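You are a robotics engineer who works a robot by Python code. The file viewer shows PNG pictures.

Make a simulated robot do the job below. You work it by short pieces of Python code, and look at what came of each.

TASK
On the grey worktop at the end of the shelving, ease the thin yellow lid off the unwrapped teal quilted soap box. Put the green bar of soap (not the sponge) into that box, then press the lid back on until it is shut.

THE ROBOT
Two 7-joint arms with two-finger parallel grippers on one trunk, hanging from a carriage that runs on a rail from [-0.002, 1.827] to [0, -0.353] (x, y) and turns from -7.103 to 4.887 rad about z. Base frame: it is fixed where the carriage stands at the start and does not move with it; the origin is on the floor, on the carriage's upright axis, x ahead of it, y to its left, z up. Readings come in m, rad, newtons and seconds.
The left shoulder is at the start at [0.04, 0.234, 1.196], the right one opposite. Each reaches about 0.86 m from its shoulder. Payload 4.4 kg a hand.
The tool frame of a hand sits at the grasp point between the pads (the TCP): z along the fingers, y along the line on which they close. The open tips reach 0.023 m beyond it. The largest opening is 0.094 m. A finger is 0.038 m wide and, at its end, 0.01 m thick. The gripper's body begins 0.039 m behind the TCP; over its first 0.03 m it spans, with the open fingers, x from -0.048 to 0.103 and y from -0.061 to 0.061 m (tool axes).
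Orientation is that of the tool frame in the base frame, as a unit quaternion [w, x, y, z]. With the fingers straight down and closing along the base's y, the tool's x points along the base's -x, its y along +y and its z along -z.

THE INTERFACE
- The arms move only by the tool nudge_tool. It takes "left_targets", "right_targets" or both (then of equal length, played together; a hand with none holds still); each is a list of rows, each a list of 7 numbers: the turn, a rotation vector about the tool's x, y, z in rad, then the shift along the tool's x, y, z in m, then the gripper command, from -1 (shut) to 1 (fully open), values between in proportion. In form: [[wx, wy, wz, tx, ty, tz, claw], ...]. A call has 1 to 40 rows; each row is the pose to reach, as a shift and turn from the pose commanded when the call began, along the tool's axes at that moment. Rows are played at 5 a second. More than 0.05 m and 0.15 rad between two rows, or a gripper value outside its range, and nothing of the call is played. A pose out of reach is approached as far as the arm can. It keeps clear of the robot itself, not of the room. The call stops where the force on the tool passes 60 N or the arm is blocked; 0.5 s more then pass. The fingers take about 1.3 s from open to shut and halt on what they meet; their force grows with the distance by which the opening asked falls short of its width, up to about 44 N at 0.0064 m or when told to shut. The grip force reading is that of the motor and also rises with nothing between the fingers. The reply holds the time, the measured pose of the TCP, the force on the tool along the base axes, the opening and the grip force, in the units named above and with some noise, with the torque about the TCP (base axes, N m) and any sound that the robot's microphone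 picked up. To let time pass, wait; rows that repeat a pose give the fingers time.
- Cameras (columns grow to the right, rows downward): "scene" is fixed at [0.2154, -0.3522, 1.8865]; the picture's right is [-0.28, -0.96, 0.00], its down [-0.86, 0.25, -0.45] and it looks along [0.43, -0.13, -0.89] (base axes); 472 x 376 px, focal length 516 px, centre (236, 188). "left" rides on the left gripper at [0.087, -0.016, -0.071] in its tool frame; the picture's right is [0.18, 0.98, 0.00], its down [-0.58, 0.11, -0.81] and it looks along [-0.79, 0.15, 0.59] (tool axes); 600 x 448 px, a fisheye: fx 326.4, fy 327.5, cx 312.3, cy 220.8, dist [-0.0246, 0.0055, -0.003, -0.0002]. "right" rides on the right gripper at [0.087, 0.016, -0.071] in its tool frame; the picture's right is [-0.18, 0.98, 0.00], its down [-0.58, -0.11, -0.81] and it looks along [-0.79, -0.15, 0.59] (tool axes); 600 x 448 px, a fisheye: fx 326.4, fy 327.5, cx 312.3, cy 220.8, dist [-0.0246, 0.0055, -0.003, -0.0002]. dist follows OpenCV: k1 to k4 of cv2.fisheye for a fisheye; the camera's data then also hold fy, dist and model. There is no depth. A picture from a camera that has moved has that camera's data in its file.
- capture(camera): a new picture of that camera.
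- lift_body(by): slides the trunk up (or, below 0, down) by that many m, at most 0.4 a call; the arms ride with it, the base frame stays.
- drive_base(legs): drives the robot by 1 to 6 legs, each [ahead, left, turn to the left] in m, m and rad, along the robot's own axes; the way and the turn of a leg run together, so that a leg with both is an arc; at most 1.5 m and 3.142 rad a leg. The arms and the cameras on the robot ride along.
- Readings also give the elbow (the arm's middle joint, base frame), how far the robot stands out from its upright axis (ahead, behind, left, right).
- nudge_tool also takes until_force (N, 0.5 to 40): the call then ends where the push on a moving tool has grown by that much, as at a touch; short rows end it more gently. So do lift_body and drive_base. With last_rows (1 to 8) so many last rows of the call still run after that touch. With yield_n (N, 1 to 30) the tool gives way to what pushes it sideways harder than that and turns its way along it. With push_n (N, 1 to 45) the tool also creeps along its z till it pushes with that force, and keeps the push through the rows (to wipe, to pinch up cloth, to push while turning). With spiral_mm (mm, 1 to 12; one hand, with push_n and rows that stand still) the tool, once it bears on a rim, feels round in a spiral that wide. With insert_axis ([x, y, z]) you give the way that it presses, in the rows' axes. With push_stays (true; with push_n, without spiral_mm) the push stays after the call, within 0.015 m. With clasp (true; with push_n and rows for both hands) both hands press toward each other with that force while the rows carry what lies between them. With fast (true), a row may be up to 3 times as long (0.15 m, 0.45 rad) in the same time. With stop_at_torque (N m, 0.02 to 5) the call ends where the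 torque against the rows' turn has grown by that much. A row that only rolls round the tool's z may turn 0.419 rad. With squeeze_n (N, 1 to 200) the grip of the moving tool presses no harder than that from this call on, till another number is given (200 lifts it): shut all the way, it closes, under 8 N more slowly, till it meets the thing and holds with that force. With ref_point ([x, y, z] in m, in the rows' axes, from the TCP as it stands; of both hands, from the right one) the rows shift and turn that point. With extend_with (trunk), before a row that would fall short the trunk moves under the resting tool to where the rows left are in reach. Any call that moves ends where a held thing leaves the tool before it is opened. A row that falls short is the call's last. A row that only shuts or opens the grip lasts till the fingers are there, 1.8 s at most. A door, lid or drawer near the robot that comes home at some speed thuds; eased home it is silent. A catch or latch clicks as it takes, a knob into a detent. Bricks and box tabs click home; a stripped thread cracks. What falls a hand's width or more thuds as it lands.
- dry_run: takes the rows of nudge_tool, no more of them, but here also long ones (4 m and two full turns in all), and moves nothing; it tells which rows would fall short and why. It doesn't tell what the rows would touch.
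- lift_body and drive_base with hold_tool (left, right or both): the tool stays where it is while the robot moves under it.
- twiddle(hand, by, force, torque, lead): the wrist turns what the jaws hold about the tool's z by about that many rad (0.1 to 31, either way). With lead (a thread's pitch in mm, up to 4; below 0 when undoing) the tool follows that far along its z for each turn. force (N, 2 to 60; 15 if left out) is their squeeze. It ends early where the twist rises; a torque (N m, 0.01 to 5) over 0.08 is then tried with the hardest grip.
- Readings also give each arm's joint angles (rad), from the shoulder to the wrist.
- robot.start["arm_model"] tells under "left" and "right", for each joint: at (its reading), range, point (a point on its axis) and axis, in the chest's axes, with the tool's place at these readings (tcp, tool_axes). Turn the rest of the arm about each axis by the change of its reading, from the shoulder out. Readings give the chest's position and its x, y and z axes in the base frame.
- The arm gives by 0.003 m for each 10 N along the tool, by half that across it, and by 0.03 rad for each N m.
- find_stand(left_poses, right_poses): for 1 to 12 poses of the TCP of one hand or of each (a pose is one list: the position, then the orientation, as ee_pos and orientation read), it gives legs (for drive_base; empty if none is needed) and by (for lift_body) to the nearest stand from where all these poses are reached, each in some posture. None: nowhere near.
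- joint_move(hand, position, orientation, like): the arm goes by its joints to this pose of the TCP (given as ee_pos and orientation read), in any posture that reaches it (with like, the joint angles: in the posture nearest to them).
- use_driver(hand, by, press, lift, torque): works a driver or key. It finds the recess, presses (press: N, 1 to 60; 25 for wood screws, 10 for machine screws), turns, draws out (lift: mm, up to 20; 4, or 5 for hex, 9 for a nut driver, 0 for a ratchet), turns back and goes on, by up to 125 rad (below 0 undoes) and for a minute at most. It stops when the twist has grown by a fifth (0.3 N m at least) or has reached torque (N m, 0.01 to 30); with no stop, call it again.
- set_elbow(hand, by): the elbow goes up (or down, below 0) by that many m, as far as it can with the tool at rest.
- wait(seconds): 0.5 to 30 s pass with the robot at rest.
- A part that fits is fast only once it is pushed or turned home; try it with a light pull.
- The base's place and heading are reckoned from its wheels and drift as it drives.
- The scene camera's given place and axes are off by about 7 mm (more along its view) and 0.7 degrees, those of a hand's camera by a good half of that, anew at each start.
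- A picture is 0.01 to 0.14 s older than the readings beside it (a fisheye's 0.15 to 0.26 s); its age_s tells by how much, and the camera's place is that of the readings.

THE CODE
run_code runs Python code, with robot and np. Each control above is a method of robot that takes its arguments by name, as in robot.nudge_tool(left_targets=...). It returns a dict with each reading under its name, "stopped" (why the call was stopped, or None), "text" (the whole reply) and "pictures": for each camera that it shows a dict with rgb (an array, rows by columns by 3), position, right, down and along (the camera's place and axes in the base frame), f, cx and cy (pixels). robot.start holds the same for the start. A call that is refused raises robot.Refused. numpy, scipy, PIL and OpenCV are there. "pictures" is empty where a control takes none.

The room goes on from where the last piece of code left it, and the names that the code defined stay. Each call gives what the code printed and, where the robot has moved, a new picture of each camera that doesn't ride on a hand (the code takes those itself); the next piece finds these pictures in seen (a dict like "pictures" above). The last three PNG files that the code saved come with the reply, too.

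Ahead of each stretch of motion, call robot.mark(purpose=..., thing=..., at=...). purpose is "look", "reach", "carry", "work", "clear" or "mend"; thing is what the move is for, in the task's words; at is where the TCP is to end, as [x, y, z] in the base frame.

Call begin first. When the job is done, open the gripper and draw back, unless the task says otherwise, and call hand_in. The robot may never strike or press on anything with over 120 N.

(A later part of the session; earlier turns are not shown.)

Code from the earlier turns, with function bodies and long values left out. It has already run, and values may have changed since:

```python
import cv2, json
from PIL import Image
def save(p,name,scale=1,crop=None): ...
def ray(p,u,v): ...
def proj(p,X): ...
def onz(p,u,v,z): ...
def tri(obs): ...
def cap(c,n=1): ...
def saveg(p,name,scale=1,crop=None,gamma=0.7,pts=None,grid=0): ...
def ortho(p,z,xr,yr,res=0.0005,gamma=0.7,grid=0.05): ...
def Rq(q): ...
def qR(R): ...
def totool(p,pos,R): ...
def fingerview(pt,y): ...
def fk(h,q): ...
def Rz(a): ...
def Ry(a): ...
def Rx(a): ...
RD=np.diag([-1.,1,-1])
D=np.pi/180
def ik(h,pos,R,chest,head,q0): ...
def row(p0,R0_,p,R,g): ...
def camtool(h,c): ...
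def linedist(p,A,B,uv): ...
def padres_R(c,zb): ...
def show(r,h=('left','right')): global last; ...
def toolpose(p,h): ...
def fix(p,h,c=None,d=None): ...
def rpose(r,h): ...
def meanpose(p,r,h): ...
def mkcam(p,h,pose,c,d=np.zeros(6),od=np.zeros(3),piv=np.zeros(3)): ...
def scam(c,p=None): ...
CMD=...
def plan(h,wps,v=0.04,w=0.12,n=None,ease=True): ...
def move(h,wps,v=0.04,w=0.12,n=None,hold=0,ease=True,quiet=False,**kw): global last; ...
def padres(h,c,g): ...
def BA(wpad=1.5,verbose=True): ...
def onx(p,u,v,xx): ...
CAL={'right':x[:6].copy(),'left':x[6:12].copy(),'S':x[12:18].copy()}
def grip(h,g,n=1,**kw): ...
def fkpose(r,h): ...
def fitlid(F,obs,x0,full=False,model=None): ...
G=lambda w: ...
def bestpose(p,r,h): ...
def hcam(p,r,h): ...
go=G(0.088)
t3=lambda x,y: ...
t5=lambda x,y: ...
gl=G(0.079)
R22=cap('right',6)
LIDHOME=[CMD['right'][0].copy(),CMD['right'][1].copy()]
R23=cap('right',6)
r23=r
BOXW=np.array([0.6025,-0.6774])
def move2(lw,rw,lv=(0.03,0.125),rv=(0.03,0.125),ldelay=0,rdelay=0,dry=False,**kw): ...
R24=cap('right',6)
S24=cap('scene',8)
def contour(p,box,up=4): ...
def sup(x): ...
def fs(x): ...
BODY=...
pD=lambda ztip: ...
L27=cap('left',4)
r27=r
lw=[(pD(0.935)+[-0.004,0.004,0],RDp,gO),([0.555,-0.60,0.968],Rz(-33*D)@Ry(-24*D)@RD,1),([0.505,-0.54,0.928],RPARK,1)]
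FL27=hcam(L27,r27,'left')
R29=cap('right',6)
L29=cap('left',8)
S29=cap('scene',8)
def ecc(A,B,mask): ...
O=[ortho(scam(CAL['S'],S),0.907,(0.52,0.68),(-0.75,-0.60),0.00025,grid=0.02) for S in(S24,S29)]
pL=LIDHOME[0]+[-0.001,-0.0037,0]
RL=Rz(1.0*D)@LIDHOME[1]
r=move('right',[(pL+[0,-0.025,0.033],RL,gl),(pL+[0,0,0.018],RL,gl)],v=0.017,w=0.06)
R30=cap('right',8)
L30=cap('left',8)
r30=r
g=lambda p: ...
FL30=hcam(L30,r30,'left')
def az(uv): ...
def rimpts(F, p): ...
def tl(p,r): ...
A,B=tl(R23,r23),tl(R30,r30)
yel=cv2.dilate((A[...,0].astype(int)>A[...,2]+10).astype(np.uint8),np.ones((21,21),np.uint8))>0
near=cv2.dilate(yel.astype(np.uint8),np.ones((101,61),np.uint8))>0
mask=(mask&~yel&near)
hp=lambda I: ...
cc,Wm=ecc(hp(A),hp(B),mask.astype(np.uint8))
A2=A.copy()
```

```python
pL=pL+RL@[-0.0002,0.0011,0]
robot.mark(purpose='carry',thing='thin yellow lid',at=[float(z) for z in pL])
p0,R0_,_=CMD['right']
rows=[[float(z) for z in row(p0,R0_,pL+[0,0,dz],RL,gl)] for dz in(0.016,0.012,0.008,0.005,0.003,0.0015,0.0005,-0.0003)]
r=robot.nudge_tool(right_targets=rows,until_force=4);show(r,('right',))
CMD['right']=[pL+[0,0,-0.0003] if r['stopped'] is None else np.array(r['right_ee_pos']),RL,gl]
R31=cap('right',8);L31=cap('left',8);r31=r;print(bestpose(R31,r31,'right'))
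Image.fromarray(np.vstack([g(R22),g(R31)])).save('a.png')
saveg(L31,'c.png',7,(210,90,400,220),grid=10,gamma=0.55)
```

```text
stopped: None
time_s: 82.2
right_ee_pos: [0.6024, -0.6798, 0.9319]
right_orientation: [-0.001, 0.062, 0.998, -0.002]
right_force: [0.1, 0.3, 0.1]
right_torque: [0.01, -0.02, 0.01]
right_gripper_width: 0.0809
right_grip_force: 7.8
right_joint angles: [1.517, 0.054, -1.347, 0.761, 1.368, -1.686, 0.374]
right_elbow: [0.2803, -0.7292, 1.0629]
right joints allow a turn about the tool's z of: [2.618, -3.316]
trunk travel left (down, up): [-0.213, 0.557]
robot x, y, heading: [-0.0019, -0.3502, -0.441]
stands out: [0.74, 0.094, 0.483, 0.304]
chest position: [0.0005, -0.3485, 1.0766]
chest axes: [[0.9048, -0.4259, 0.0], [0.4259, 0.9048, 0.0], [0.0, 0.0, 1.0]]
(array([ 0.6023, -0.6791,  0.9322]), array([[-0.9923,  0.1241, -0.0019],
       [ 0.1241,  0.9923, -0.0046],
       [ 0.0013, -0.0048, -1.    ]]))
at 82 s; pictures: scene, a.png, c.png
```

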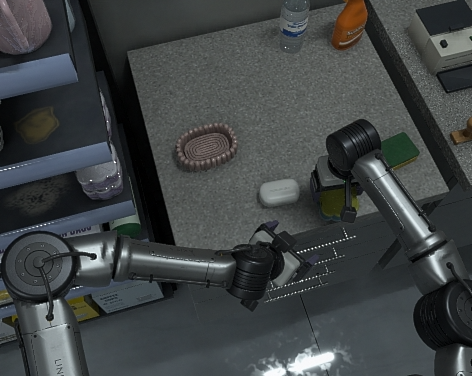

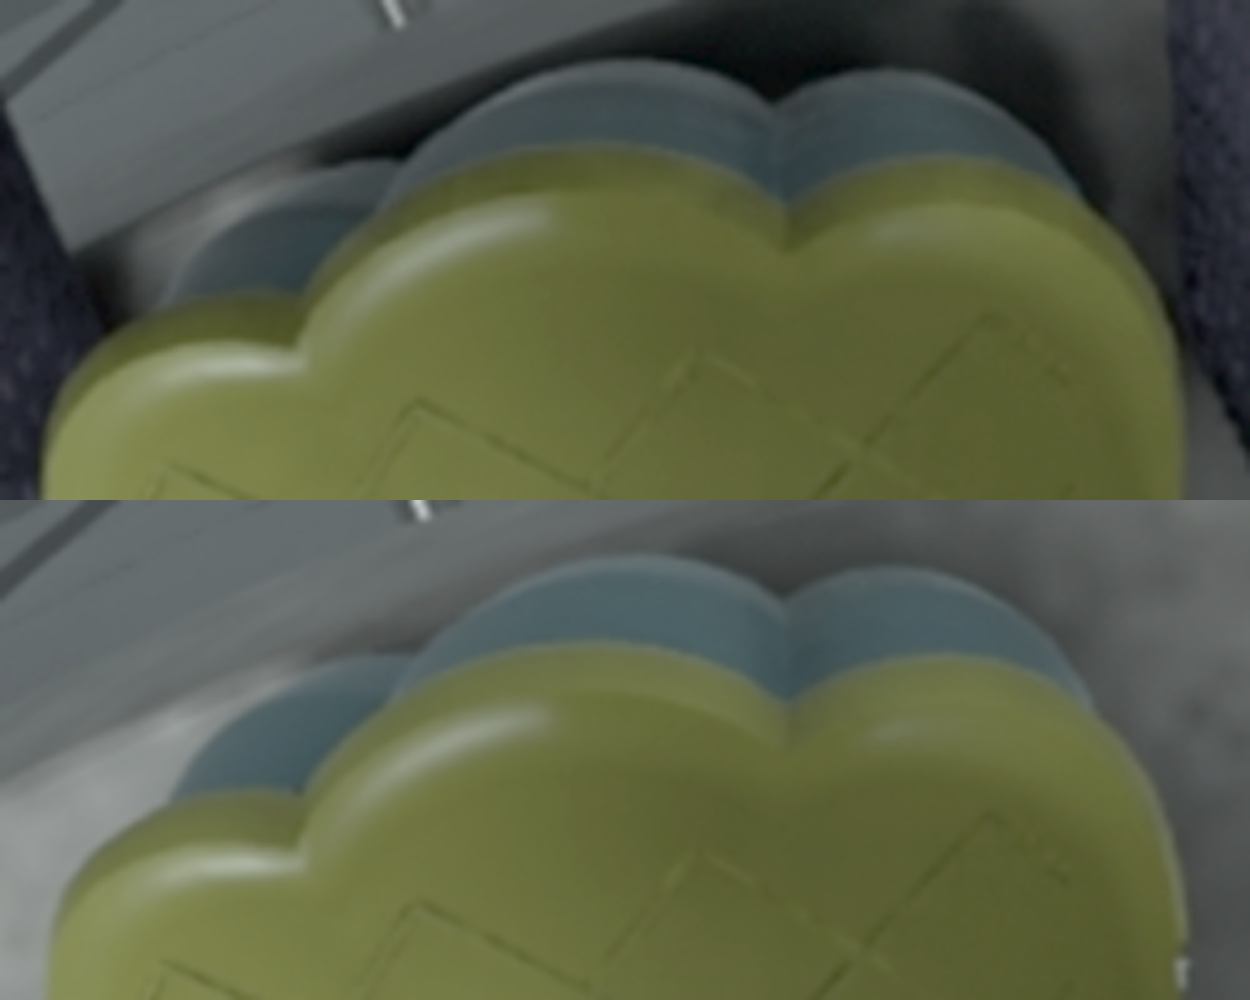

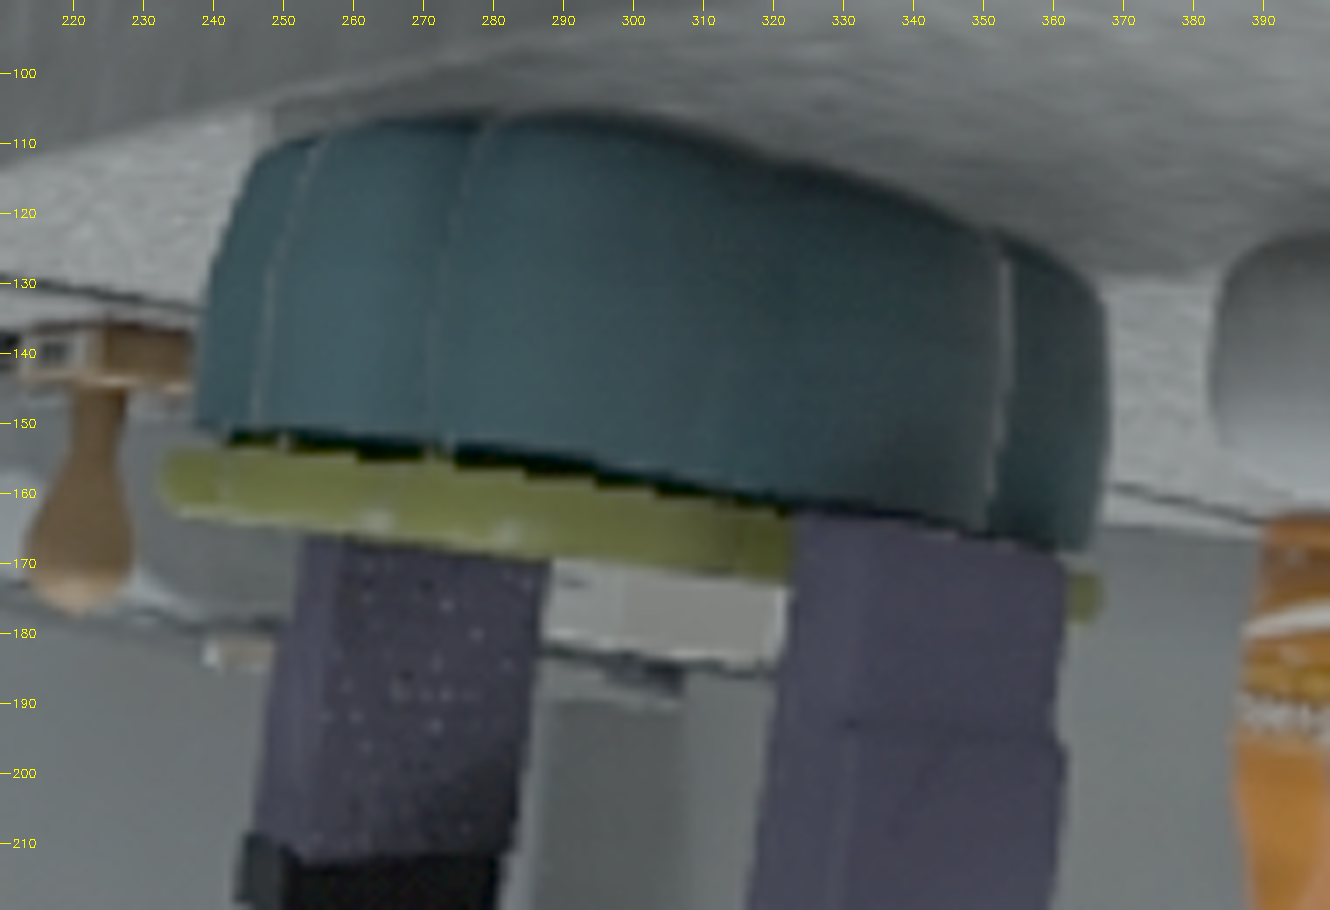

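```python
robot.mark(purpose='work',thing='thin yellow lid (press it shut)',at=[float(z) for z in pL-[0,0,0.002]])
r=robot.nudge_tool(right_targets=[[0,0,0,0,0,float(z),gl] for z in np.arange(0.001,0.0071,0.001)]);show(r,('right',))
CMD['right'][0]=CMD['right'][0]+RL@[0,0,0.007]
R32=cap('right',8);L32=cap('left',8);r32=r;print(bestpose(R32,r32,'right'))
Image.fromarray(np.vstack([g(R31),g(R32)])).save('a.png')
saveg(L32,'c.png',7,(210,90,400,220),grid=10,gamma=0.55)
```

```text
stopped: None
time_s: 84.0
right_ee_pos: [0.6008, -0.6799, 0.93]
right_orientation: [0.001, 0.062, 0.998, -0.002]
right_force: [-1.4, 1.1, 13.9]
right_torque: [0.08, 0.07, 0.06]
right_gripper_width: 0.0806
right_grip_force: 12.3
right_joint angles: [1.513, 0.058, -1.344, 0.766, 1.367, -1.682, 0.375]
right_elbow: [0.2789, -0.7288, 1.0611]
right joints allow a turn about the tool's z of: [2.618, -3.316]
trunk travel left (down, up): [-0.213, 0.557]
robot x, y, heading: [-0.0019, -0.3502, -0.441]
stands out: [0.74, 0.094, 0.483, 0.305]
chest position: [0.0009, -0.3495, 1.0778]
chest axes: [[0.9048, -0.4259, 0.0008], [0.4259, 0.9048, -0.0001], [-0.0006, 0.0004, 1.0]]
(array([ 0.6023, -0.6799,  0.931 ]), array([[-0.9922,  0.125 ,  0.0018],
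       [ 0.125 ,  0.9922, -0.0028],
       [-0.0021, -0.0026, -1.    ]]))
at 84 s; pictures: scene, a.png, c.png
```

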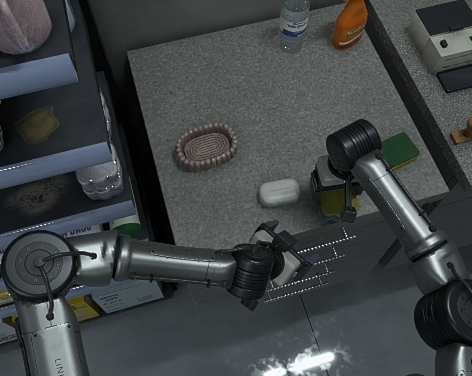

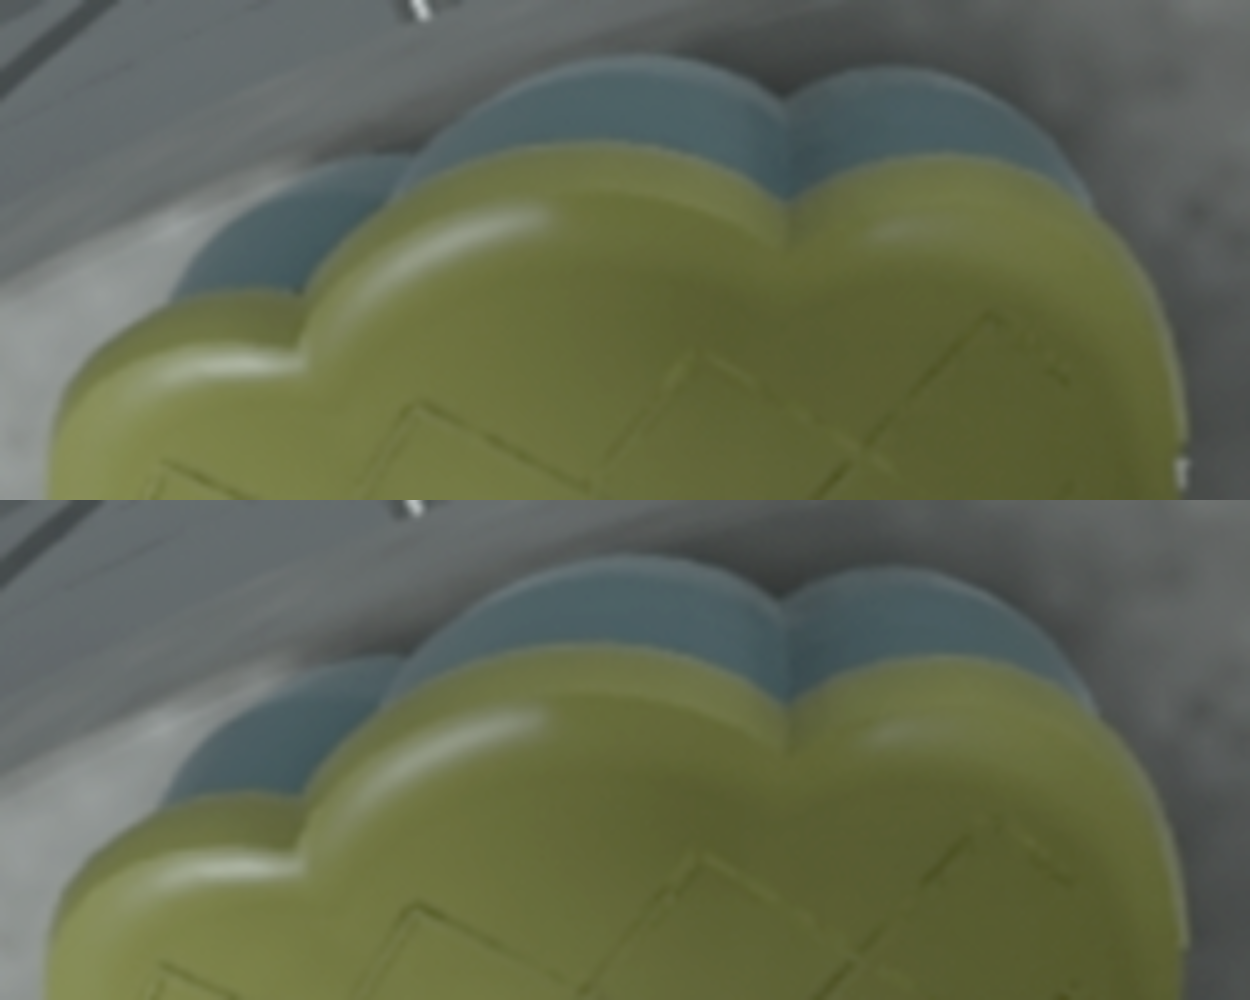

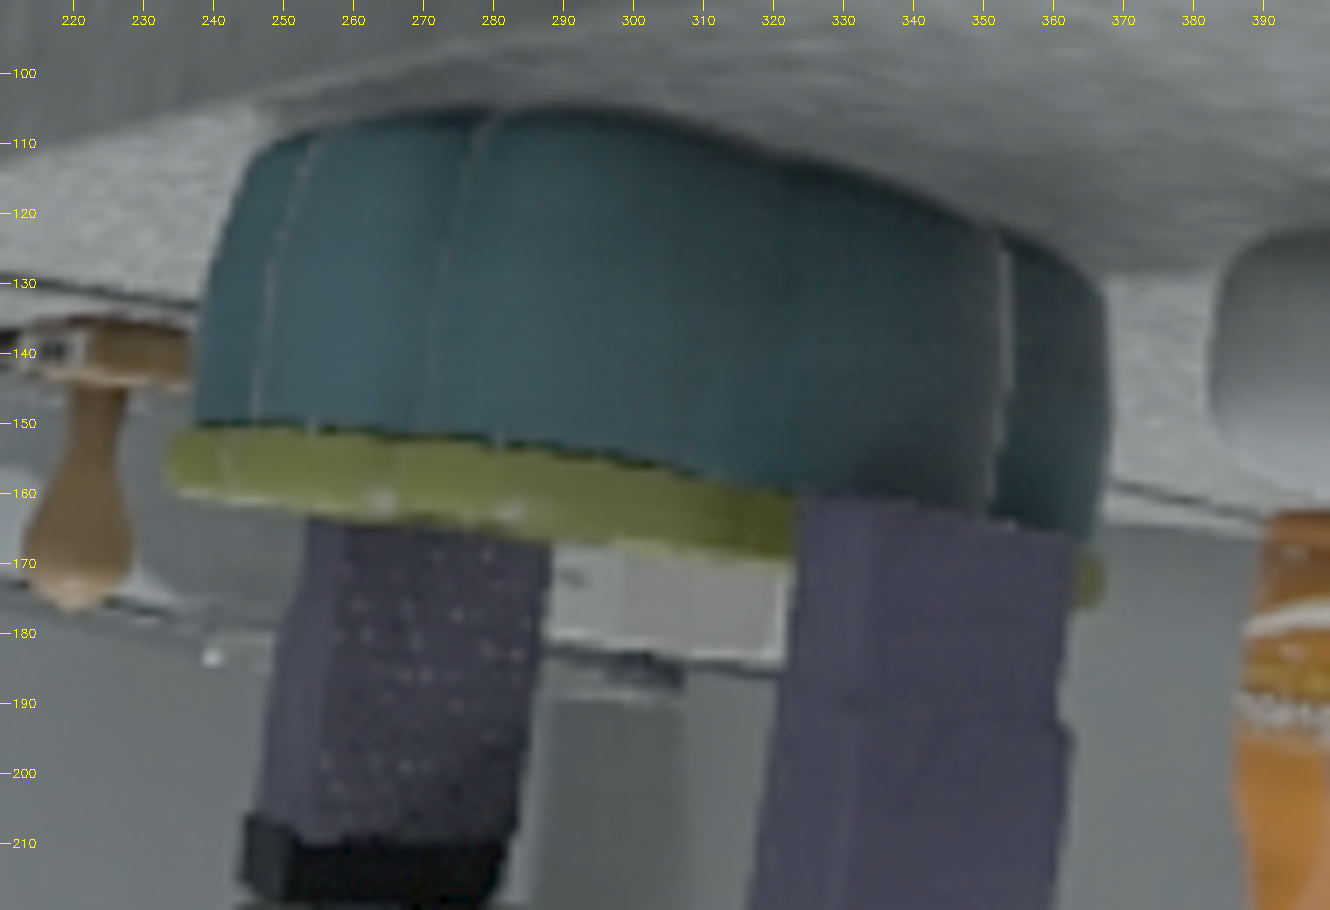

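```python
pP=np.array([0.6023,-0.6797,0.0]);RP=Rz(-7.2*D)@RD;gP=G(0.04)
robot.mark(purpose='work',thing='thin yellow lid (press it shut from above)',at=[0.6023,-0.6797,0.938])
p0,R0_,_=CMD['right']
rows=[[float(z) for z in row(p0,R0_,pP+[0,0,zz],RR,gg)] for zz,RR,gg in((0.928,RL,go),(0.9305,RL,go),(0.931,RL,go),(0.9315,RL,go),(0.935,RP,go),(0.942,RP,go),(0.947,RP,go))]
r=robot.nudge_tool(right_targets=rows);show(r,('right',));CMD['right']=[pP+[0,0,0.947],RP,go]
R33=cap('right',6);L33=cap('left',8);r33=r
saveg(R33,'b.png',3,(100,0,520,290),grid=20)
saveg(L33,'c.png',7,(210,90,400,220),grid=10,gamma=0.55)
```

```text
stopped: None
time_s: 85.8
right_ee_pos: [0.6015, -0.6794, 0.9463]
right_orientation: [0.001, 0.062, 0.998, -0.001]
right_force: [0.3, 0.7, -0.4]
right_torque: [-0.02, 0.01, 0.03]
right_gripper_width: 0.0876
right_grip_force: 0.0
right_joint angles: [1.534, 0.058, -1.33, 0.768, 1.368, -1.709, 0.375]
right_elbow: [0.2823, -0.7331, 1.0694]
right joints allow a turn about the tool's z of: [2.618, -3.316]
trunk travel left (down, up): [-0.213, 0.557]
robot x, y, heading: [-0.0019, -0.3502, -0.441]
stands out: [0.739, 0.094, 0.483, 0.306]
chest position: [0.0012, -0.3488, 1.0766]
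chest axes: [[0.9048, -0.4259, 0.0], [0.4259, 0.9048, 0.0], [-0.0001, 0.0, 1.0]]
heard: snap
at 86 s; pictures: scene, b.png, c.png
```

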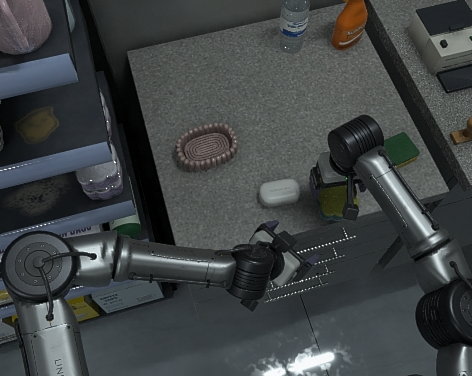

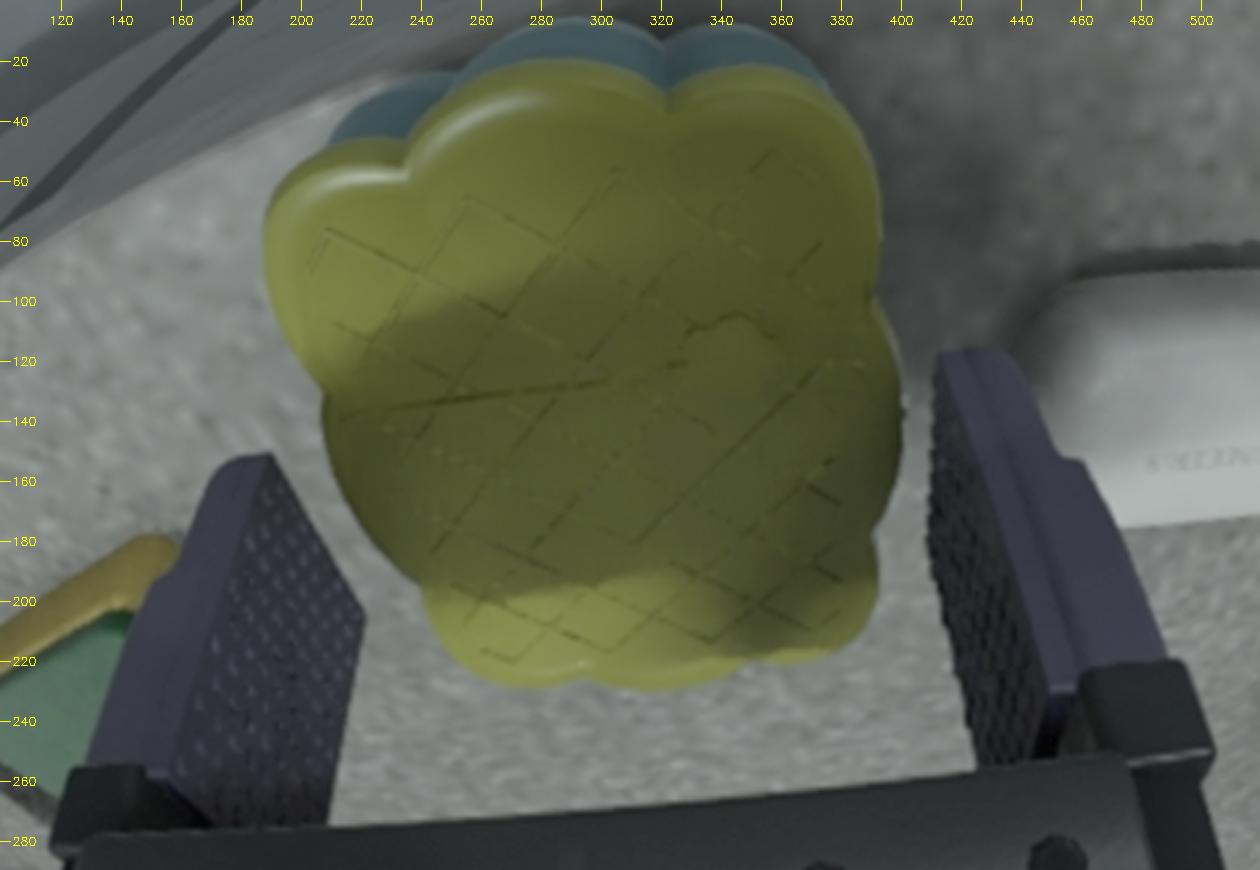

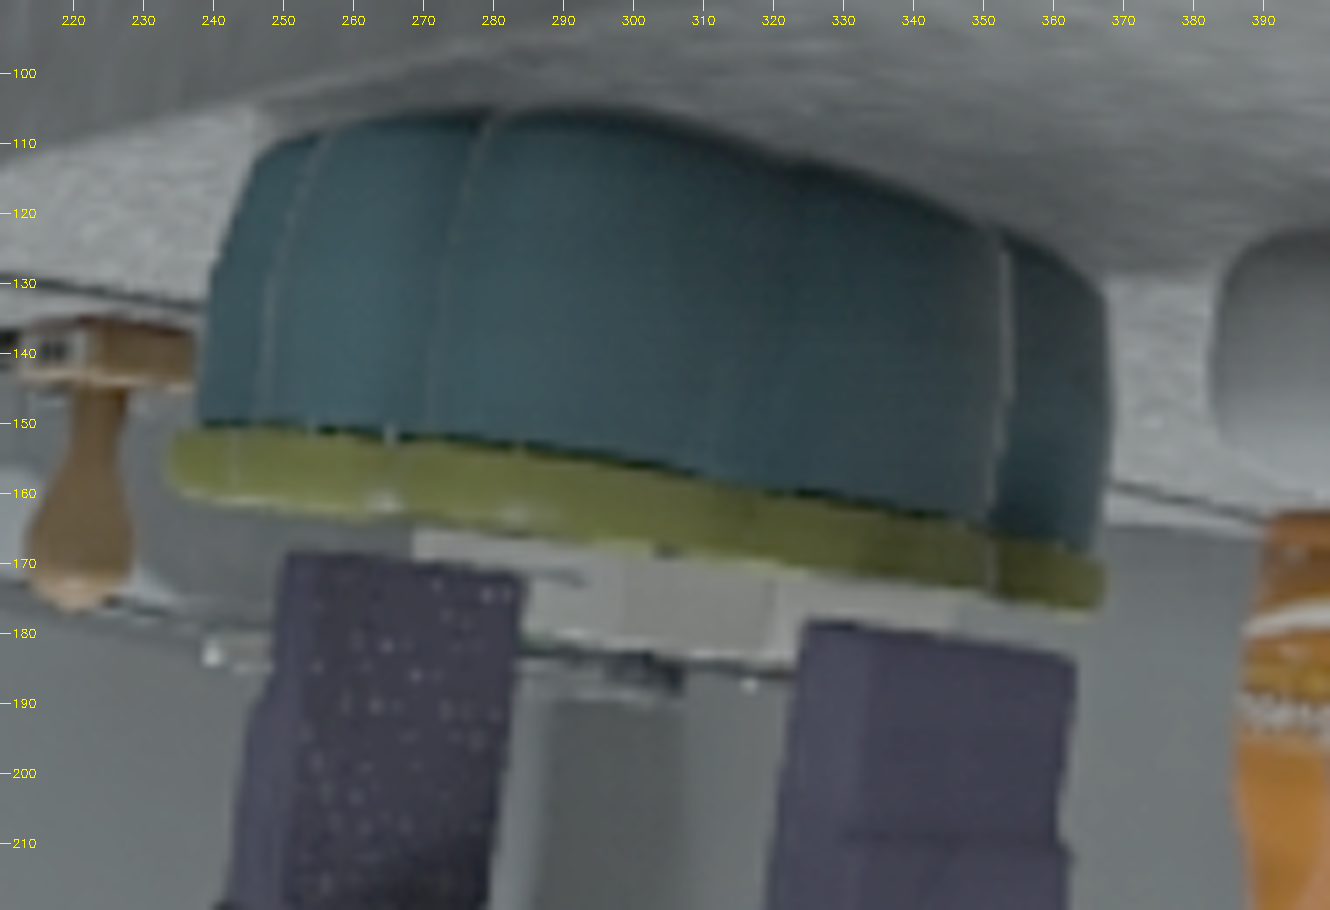

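```python
F33=hcam(R33,r33,'right')
x33=fitlid(F33,dict(q1=t3(326,229),q2=t3(466,197),q3=t3(618,169),q4=t3(774,150),q5=t3(513,662),n6=t3(420,586),n2=t3(873,535),n5=t3(324,392),n8=t3(583,680),n4=t3(750,663),n7=t3(407,168),n1=t3(872,296)),[0.602,-0.68,0.915,-97*D],full=True)
robot.mark(purpose='reach',thing='thin yellow lid of the shut soap box (light pull, then back to its place)',at=[0.602,-0.680,0.932])
r=robot.drive_base(legs=[[0,0,22*D]],hold_tool='both');show(r)
R34=cap('right',8);L34=cap('left',6);r34=r;F34=hcam(R34,r34,'right');print(bestpose(R34,r34,'right'),bestpose(R33,r33,'right'))
saveg(R34,'b.png',3,(100,0,520,290),grid=20)
saveg(L34,'c.png',7,(210,90,400,220),grid=10,gamma=0.55)
```

```text
pos [ 0.6024 -0.6798  0.9173] deg [-96.6732  -0.2321  -0.5698] res [ 0.6  0.9  0.9 -0.1  0.8 -0.   0.5 -0.8  0.8  0.7  0.4  1.5  0.3 -0.6
 -1.4 -1.5  0.4 -0.4  0.4 -1.2 -1.1 -1.4 -2.3  2.9]
stopped: None
time_s: 89.5
left_ee_pos: [0.5042, -0.5436, 0.928]
left_orientation: [0.331, 0.462, 0.8, -0.191]
left_force: [-0.7, -0.2, 0.4]
left_torque: [0.05, -0.02, -0.01]
left_gripper_width: 0.0919
left_grip_force: 0.0
left_joint angles: [1.791, 0.093, -1.922, 1.695, 1.089, -0.628, 0.976]
left_elbow: [0.4209, -0.1352, 1.1463]
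right_ee_pos: [0.6006, -0.6826, 0.9475]
right_orientation: [-0.001, 0.062, 0.998, -0.002]
right_force: [-0.7, -0.5, -0.4]
right_torque: [0.03, 0.02, -0.02]
right_gripper_width: 0.0876
right_grip_force: 0.0
right_joint angles: [1.447, 0.714, -1.262, 1.365, 1.428, -1.777, 0.686]
right_elbow: [0.3144, -0.8244, 1.0492]
trunk travel left (down, up): [-0.213, 0.557]
robot x, y, heading: [-0.0009, -0.3465, -0.061]
stands out: [0.673, 0.094, 0.305, 0.536]
chest position: [0.0016, -0.3487, 1.0758]
chest axes: [[0.9982, -0.0607, -0.0001], [0.0607, 0.9982, -0.0002], [0.0001, 0.0002, 1.0]]
(array([ 0.6006, -0.6825,  0.9476]), array([[-0.9922,  0.1245, -0.0025],
       [ 0.1245,  0.9922, -0.0045],
       [ 0.002 , -0.0048, -1.    ]])) (array([ 0.6018, -0.6797,  0.9471]), array([[-0.9922,  0.1244,  0.0013],
       [ 0.1244,  0.9922, -0.0032],
       [-0.0017, -0.003 , -1.    ]]))
at 90 s; pictures: scene, b.png, c.png
```

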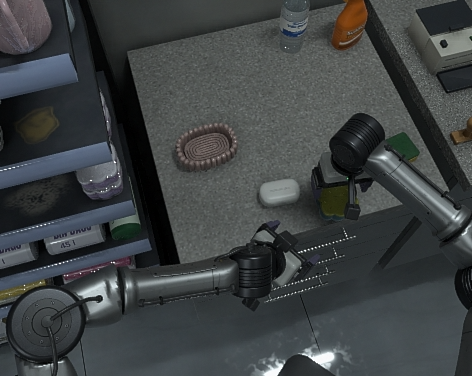

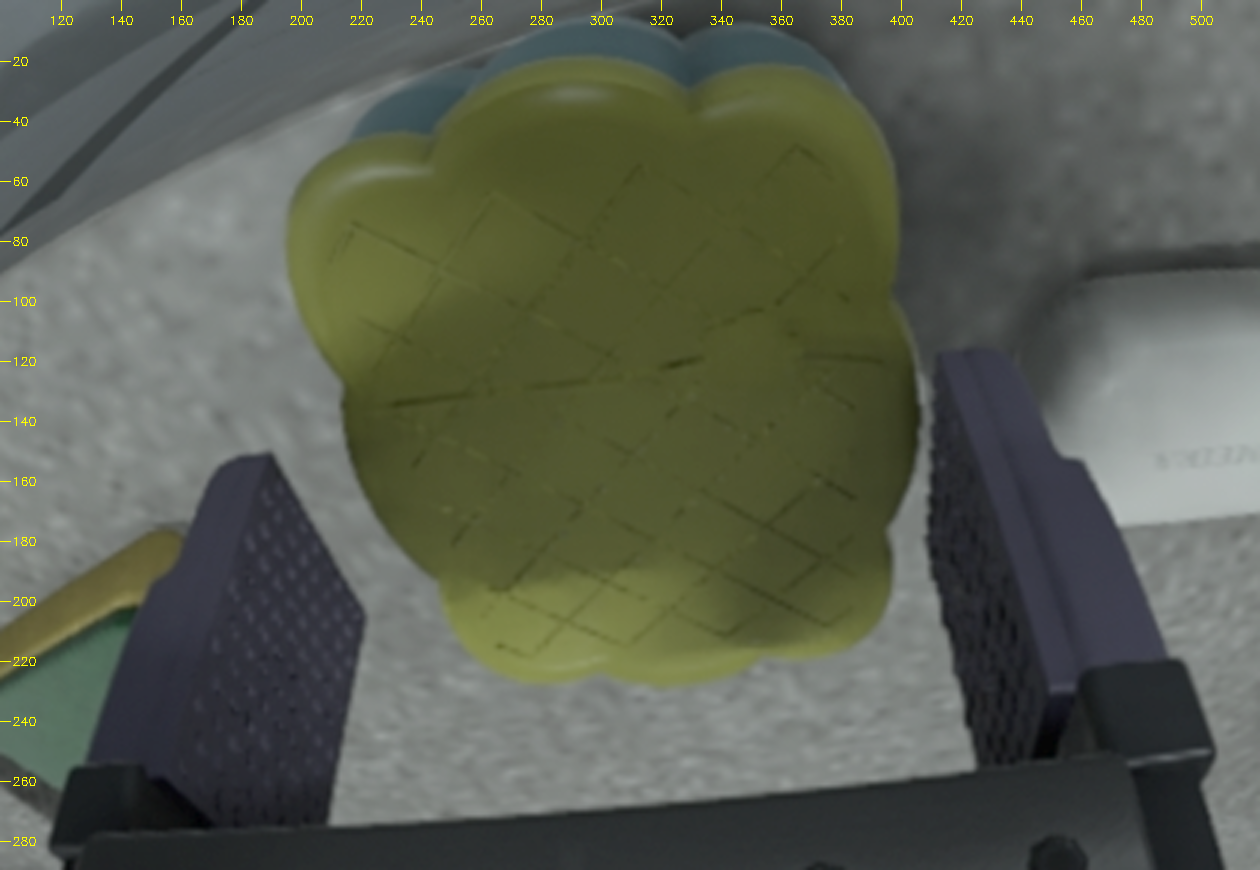

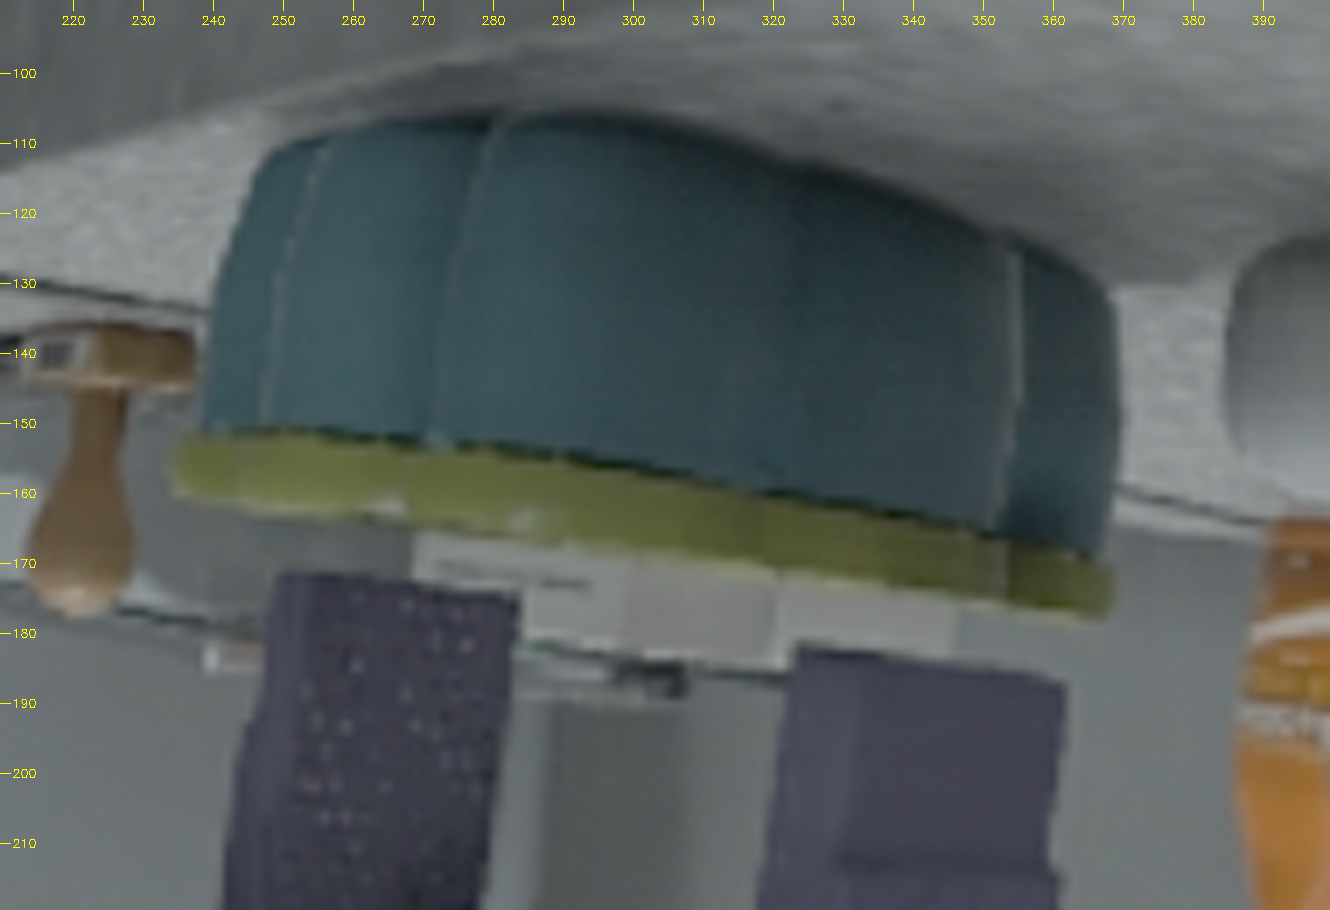

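```python
x34=fitlid(F34,dict(q1=t3(352,224),q2=t3(493,193),q3=t3(643,166),q4=t3(797,148),q5=t3(529,658),n6=t3(438,580),n2=t3(888,531),n5=t3(344,387),n8=t3(600,675),n4=t3(765,658),n7=t3(434,164),n1=t3(891,293)),[0.602,-0.68,0.915,-97*D],full=True)
CMD['right']=[*bestpose(R34,r34,'right'),go];CMD['left']=[*bestpose(L34,r34,'left'),1]
pC=np.r_[x34[:2],0.9328];RC=Rz(x34[3]+89.6*D)@RD
robot.mark(purpose='reach',thing='thin yellow lid (for a light pull)',at=[float(z) for z in pC])
r=move('right',[(pC+[0,0,0.009],RC,G(0.092)),(pC,RC,G(0.092))],v=0.005,until_force=4)
R35=cap('right',6);L35=cap('left',6);r35=r;print(bestpose(R35,r35,'right'))
saveg(R35,'b.png',3,(100,0,520,290),grid=20)
saveg(L35,'c.png',7,(210,90,400,220),grid=10,gamma=0.55)
```

```text
pos [ 0.6022 -0.68    0.9164] deg [-96.6817  -0.3843  -0.7844] res [ 0.2  0.9  0.4 -0.1  0.9  0.1  0.4 -0.6  1.   0.4  0.4  1.9  0.5 -0.8
 -0.7 -1.6 -0.1 -0.3  0.4 -1.2 -1.  -1.6 -2.3  3. ]
stopped: None
time_s: 91.1
right_ee_pos: [0.6033, -0.68, 0.933]
right_orientation: [-0.001, 0.062, 0.998, -0.002]
right_force: [0.3, -0.4, 0.4]
right_torque: [0.0, -0.02, 0.02]
right_gripper_width: 0.0915
right_grip_force: 0.0
right_joint angles: [1.424, 0.707, -1.267, 1.361, 1.414, -1.754, 0.688]
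right_elbow: [0.3132, -0.8235, 1.0423]
right joints allow a turn about the tool's z of: [2.269, -3.665]
trunk travel left (down, up): [-0.213, 0.557]
robot x, y, heading: [-0.0009, -0.3465, -0.061]
stands out: [0.675, 0.094, 0.306, 0.534]
chest position: [0.0017, -0.3485, 1.0758]
chest axes: [[0.9982, -0.0606, 0.0], [0.0606, 0.9982, 0.0], [0.0, 0.0, 1.0]]
(array([ 0.6025, -0.6793,  0.9328]), array([[-0.9921,  0.1253, -0.0026],
       [ 0.1254,  0.9921, -0.0037],
       [ 0.0021, -0.004 , -1.    ]]))
at 91 s; pictures: scene, b.png, c.png
```

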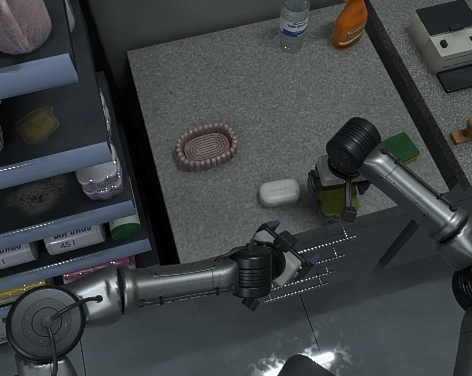

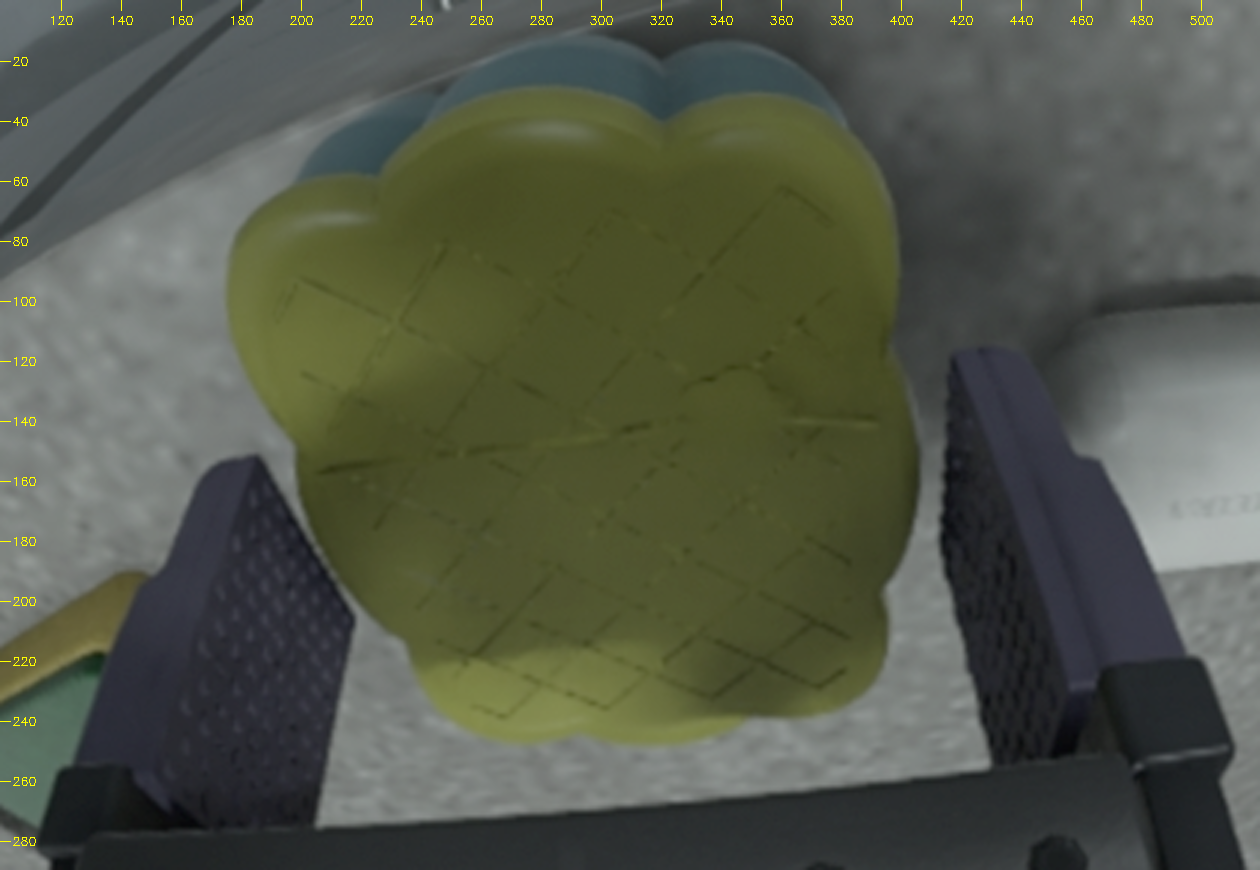

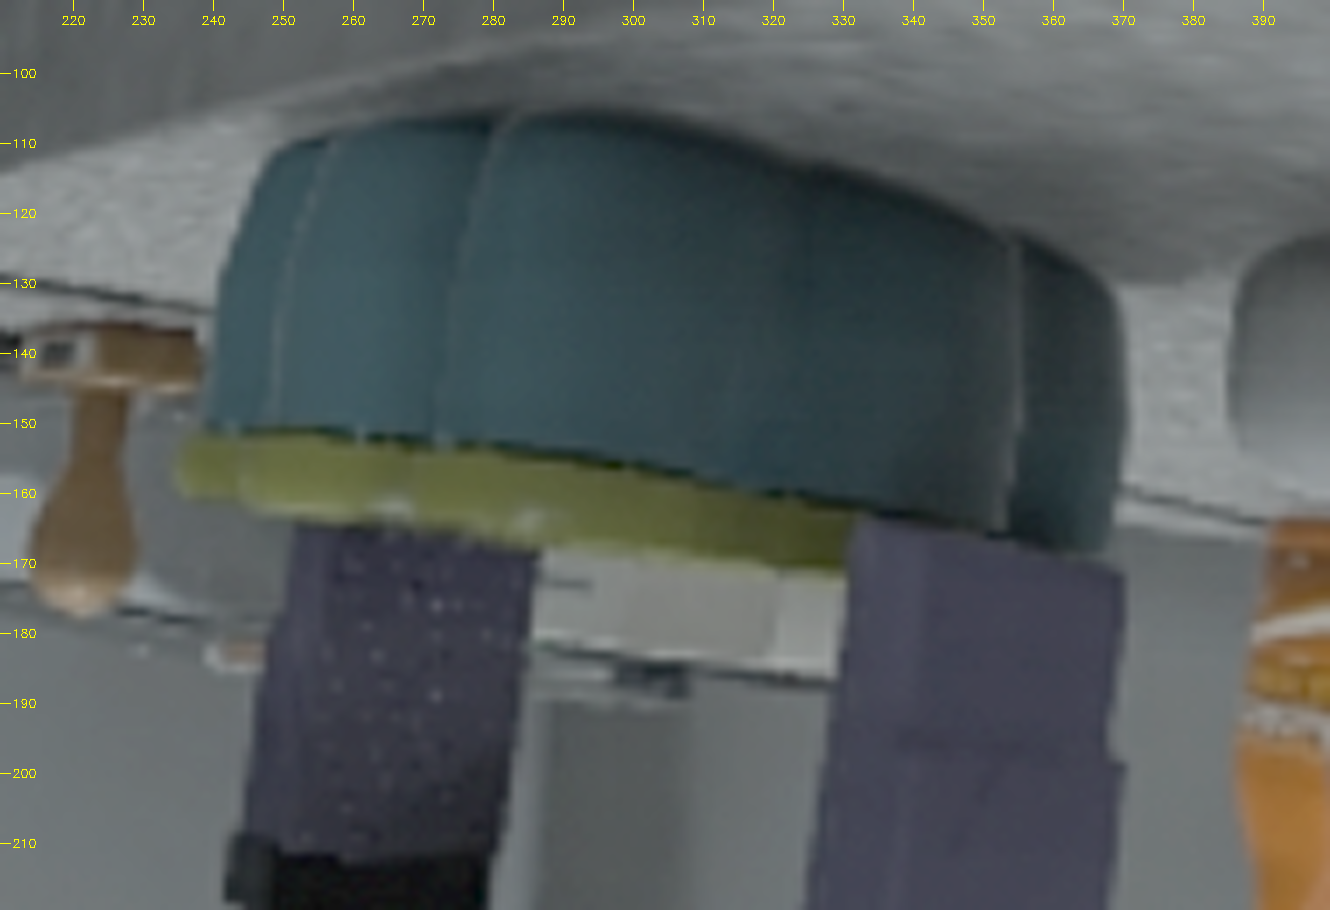

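```python
gc=G(0.0786)
robot.mark(purpose='work',thing='thin yellow lid (light pull)',at=[float(z) for z in pC+[0,0,0.006]])
r=grip('right',gc,1)
if r['right_grip_force']>5:
    r=move('right',[(pC+[0,0,0.007],RC,gc)],v=0.002)
R36=cap('right',4);L36=cap('left',4);r36=r
saveg(R36,'b.png',3,(100,0,520,290),grid=20)
saveg(L36,'c.png',7,(210,90,400,220),grid=10,gamma=0.55)
```

```text
stopped: None
time_s: 91.7
right_ee_pos: [0.6033, -0.6801, 0.933]
right_orientation: [0.001, 0.063, 0.998, 0.002]
right_force: [-0.2, 1.3, 0.3]
right_mean force: [0.0, -0.15, 0.67]
right_torque: [0.05, -0.02, -0.03]
right_gripper_width: 0.0802
right_grip_force: 15.5
right_joint angles: [1.422, 0.71, -1.264, 1.361, 1.417, -1.751, 0.686]
right_elbow: [0.3164, -0.8251, 1.0402]
right joints allow a turn about the tool's z of: [2.269, -3.665]
trunk travel left (down, up): [-0.213, 0.557]
robot x, y, heading: [-0.0009, -0.3465, -0.061]
stands out: [0.675, 0.094, 0.306, 0.535]
chest position: [0.0017, -0.3485, 1.0758]
chest axes: [[0.9982, -0.0606, 0.0], [0.0606, 0.9982, 0.0], [0.0, 0.0, 1.0]]
stopped: None
time_s: 93.3
right_ee_pos: [0.6019, -0.6797, 0.9395]
right_orientation: [0.001, 0.063, 0.998, 0.002]
right_force: [0.7, -0.5, -1.7]
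right_torque: [-0.01, 0.0, 0.0]
right_gripper_width: 0.0801
right_grip_force: 15.4
right_joint angles: [1.433, 0.709, -1.258, 1.36, 1.421, -1.763, 0.686]
right_elbow: [0.3124, -0.8243, 1.0432]
right joints allow a turn about the tool's z of: [2.269, -3.665]
trunk travel left (down, up): [-0.213, 0.557]
robot x, y, heading: [-0.0009, -0.3465, -0.061]
stands out: [0.674, 0.094, 0.306, 0.534]
chest position: [0.0015, -0.3485, 1.0758]
chest axes: [[0.9982, -0.0606, -0.0001], [0.0606, 0.9982, 0.0], [0.0001, -0.0001, 1.0]]
at 93 s; pictures: scene, b.png, c.png
```

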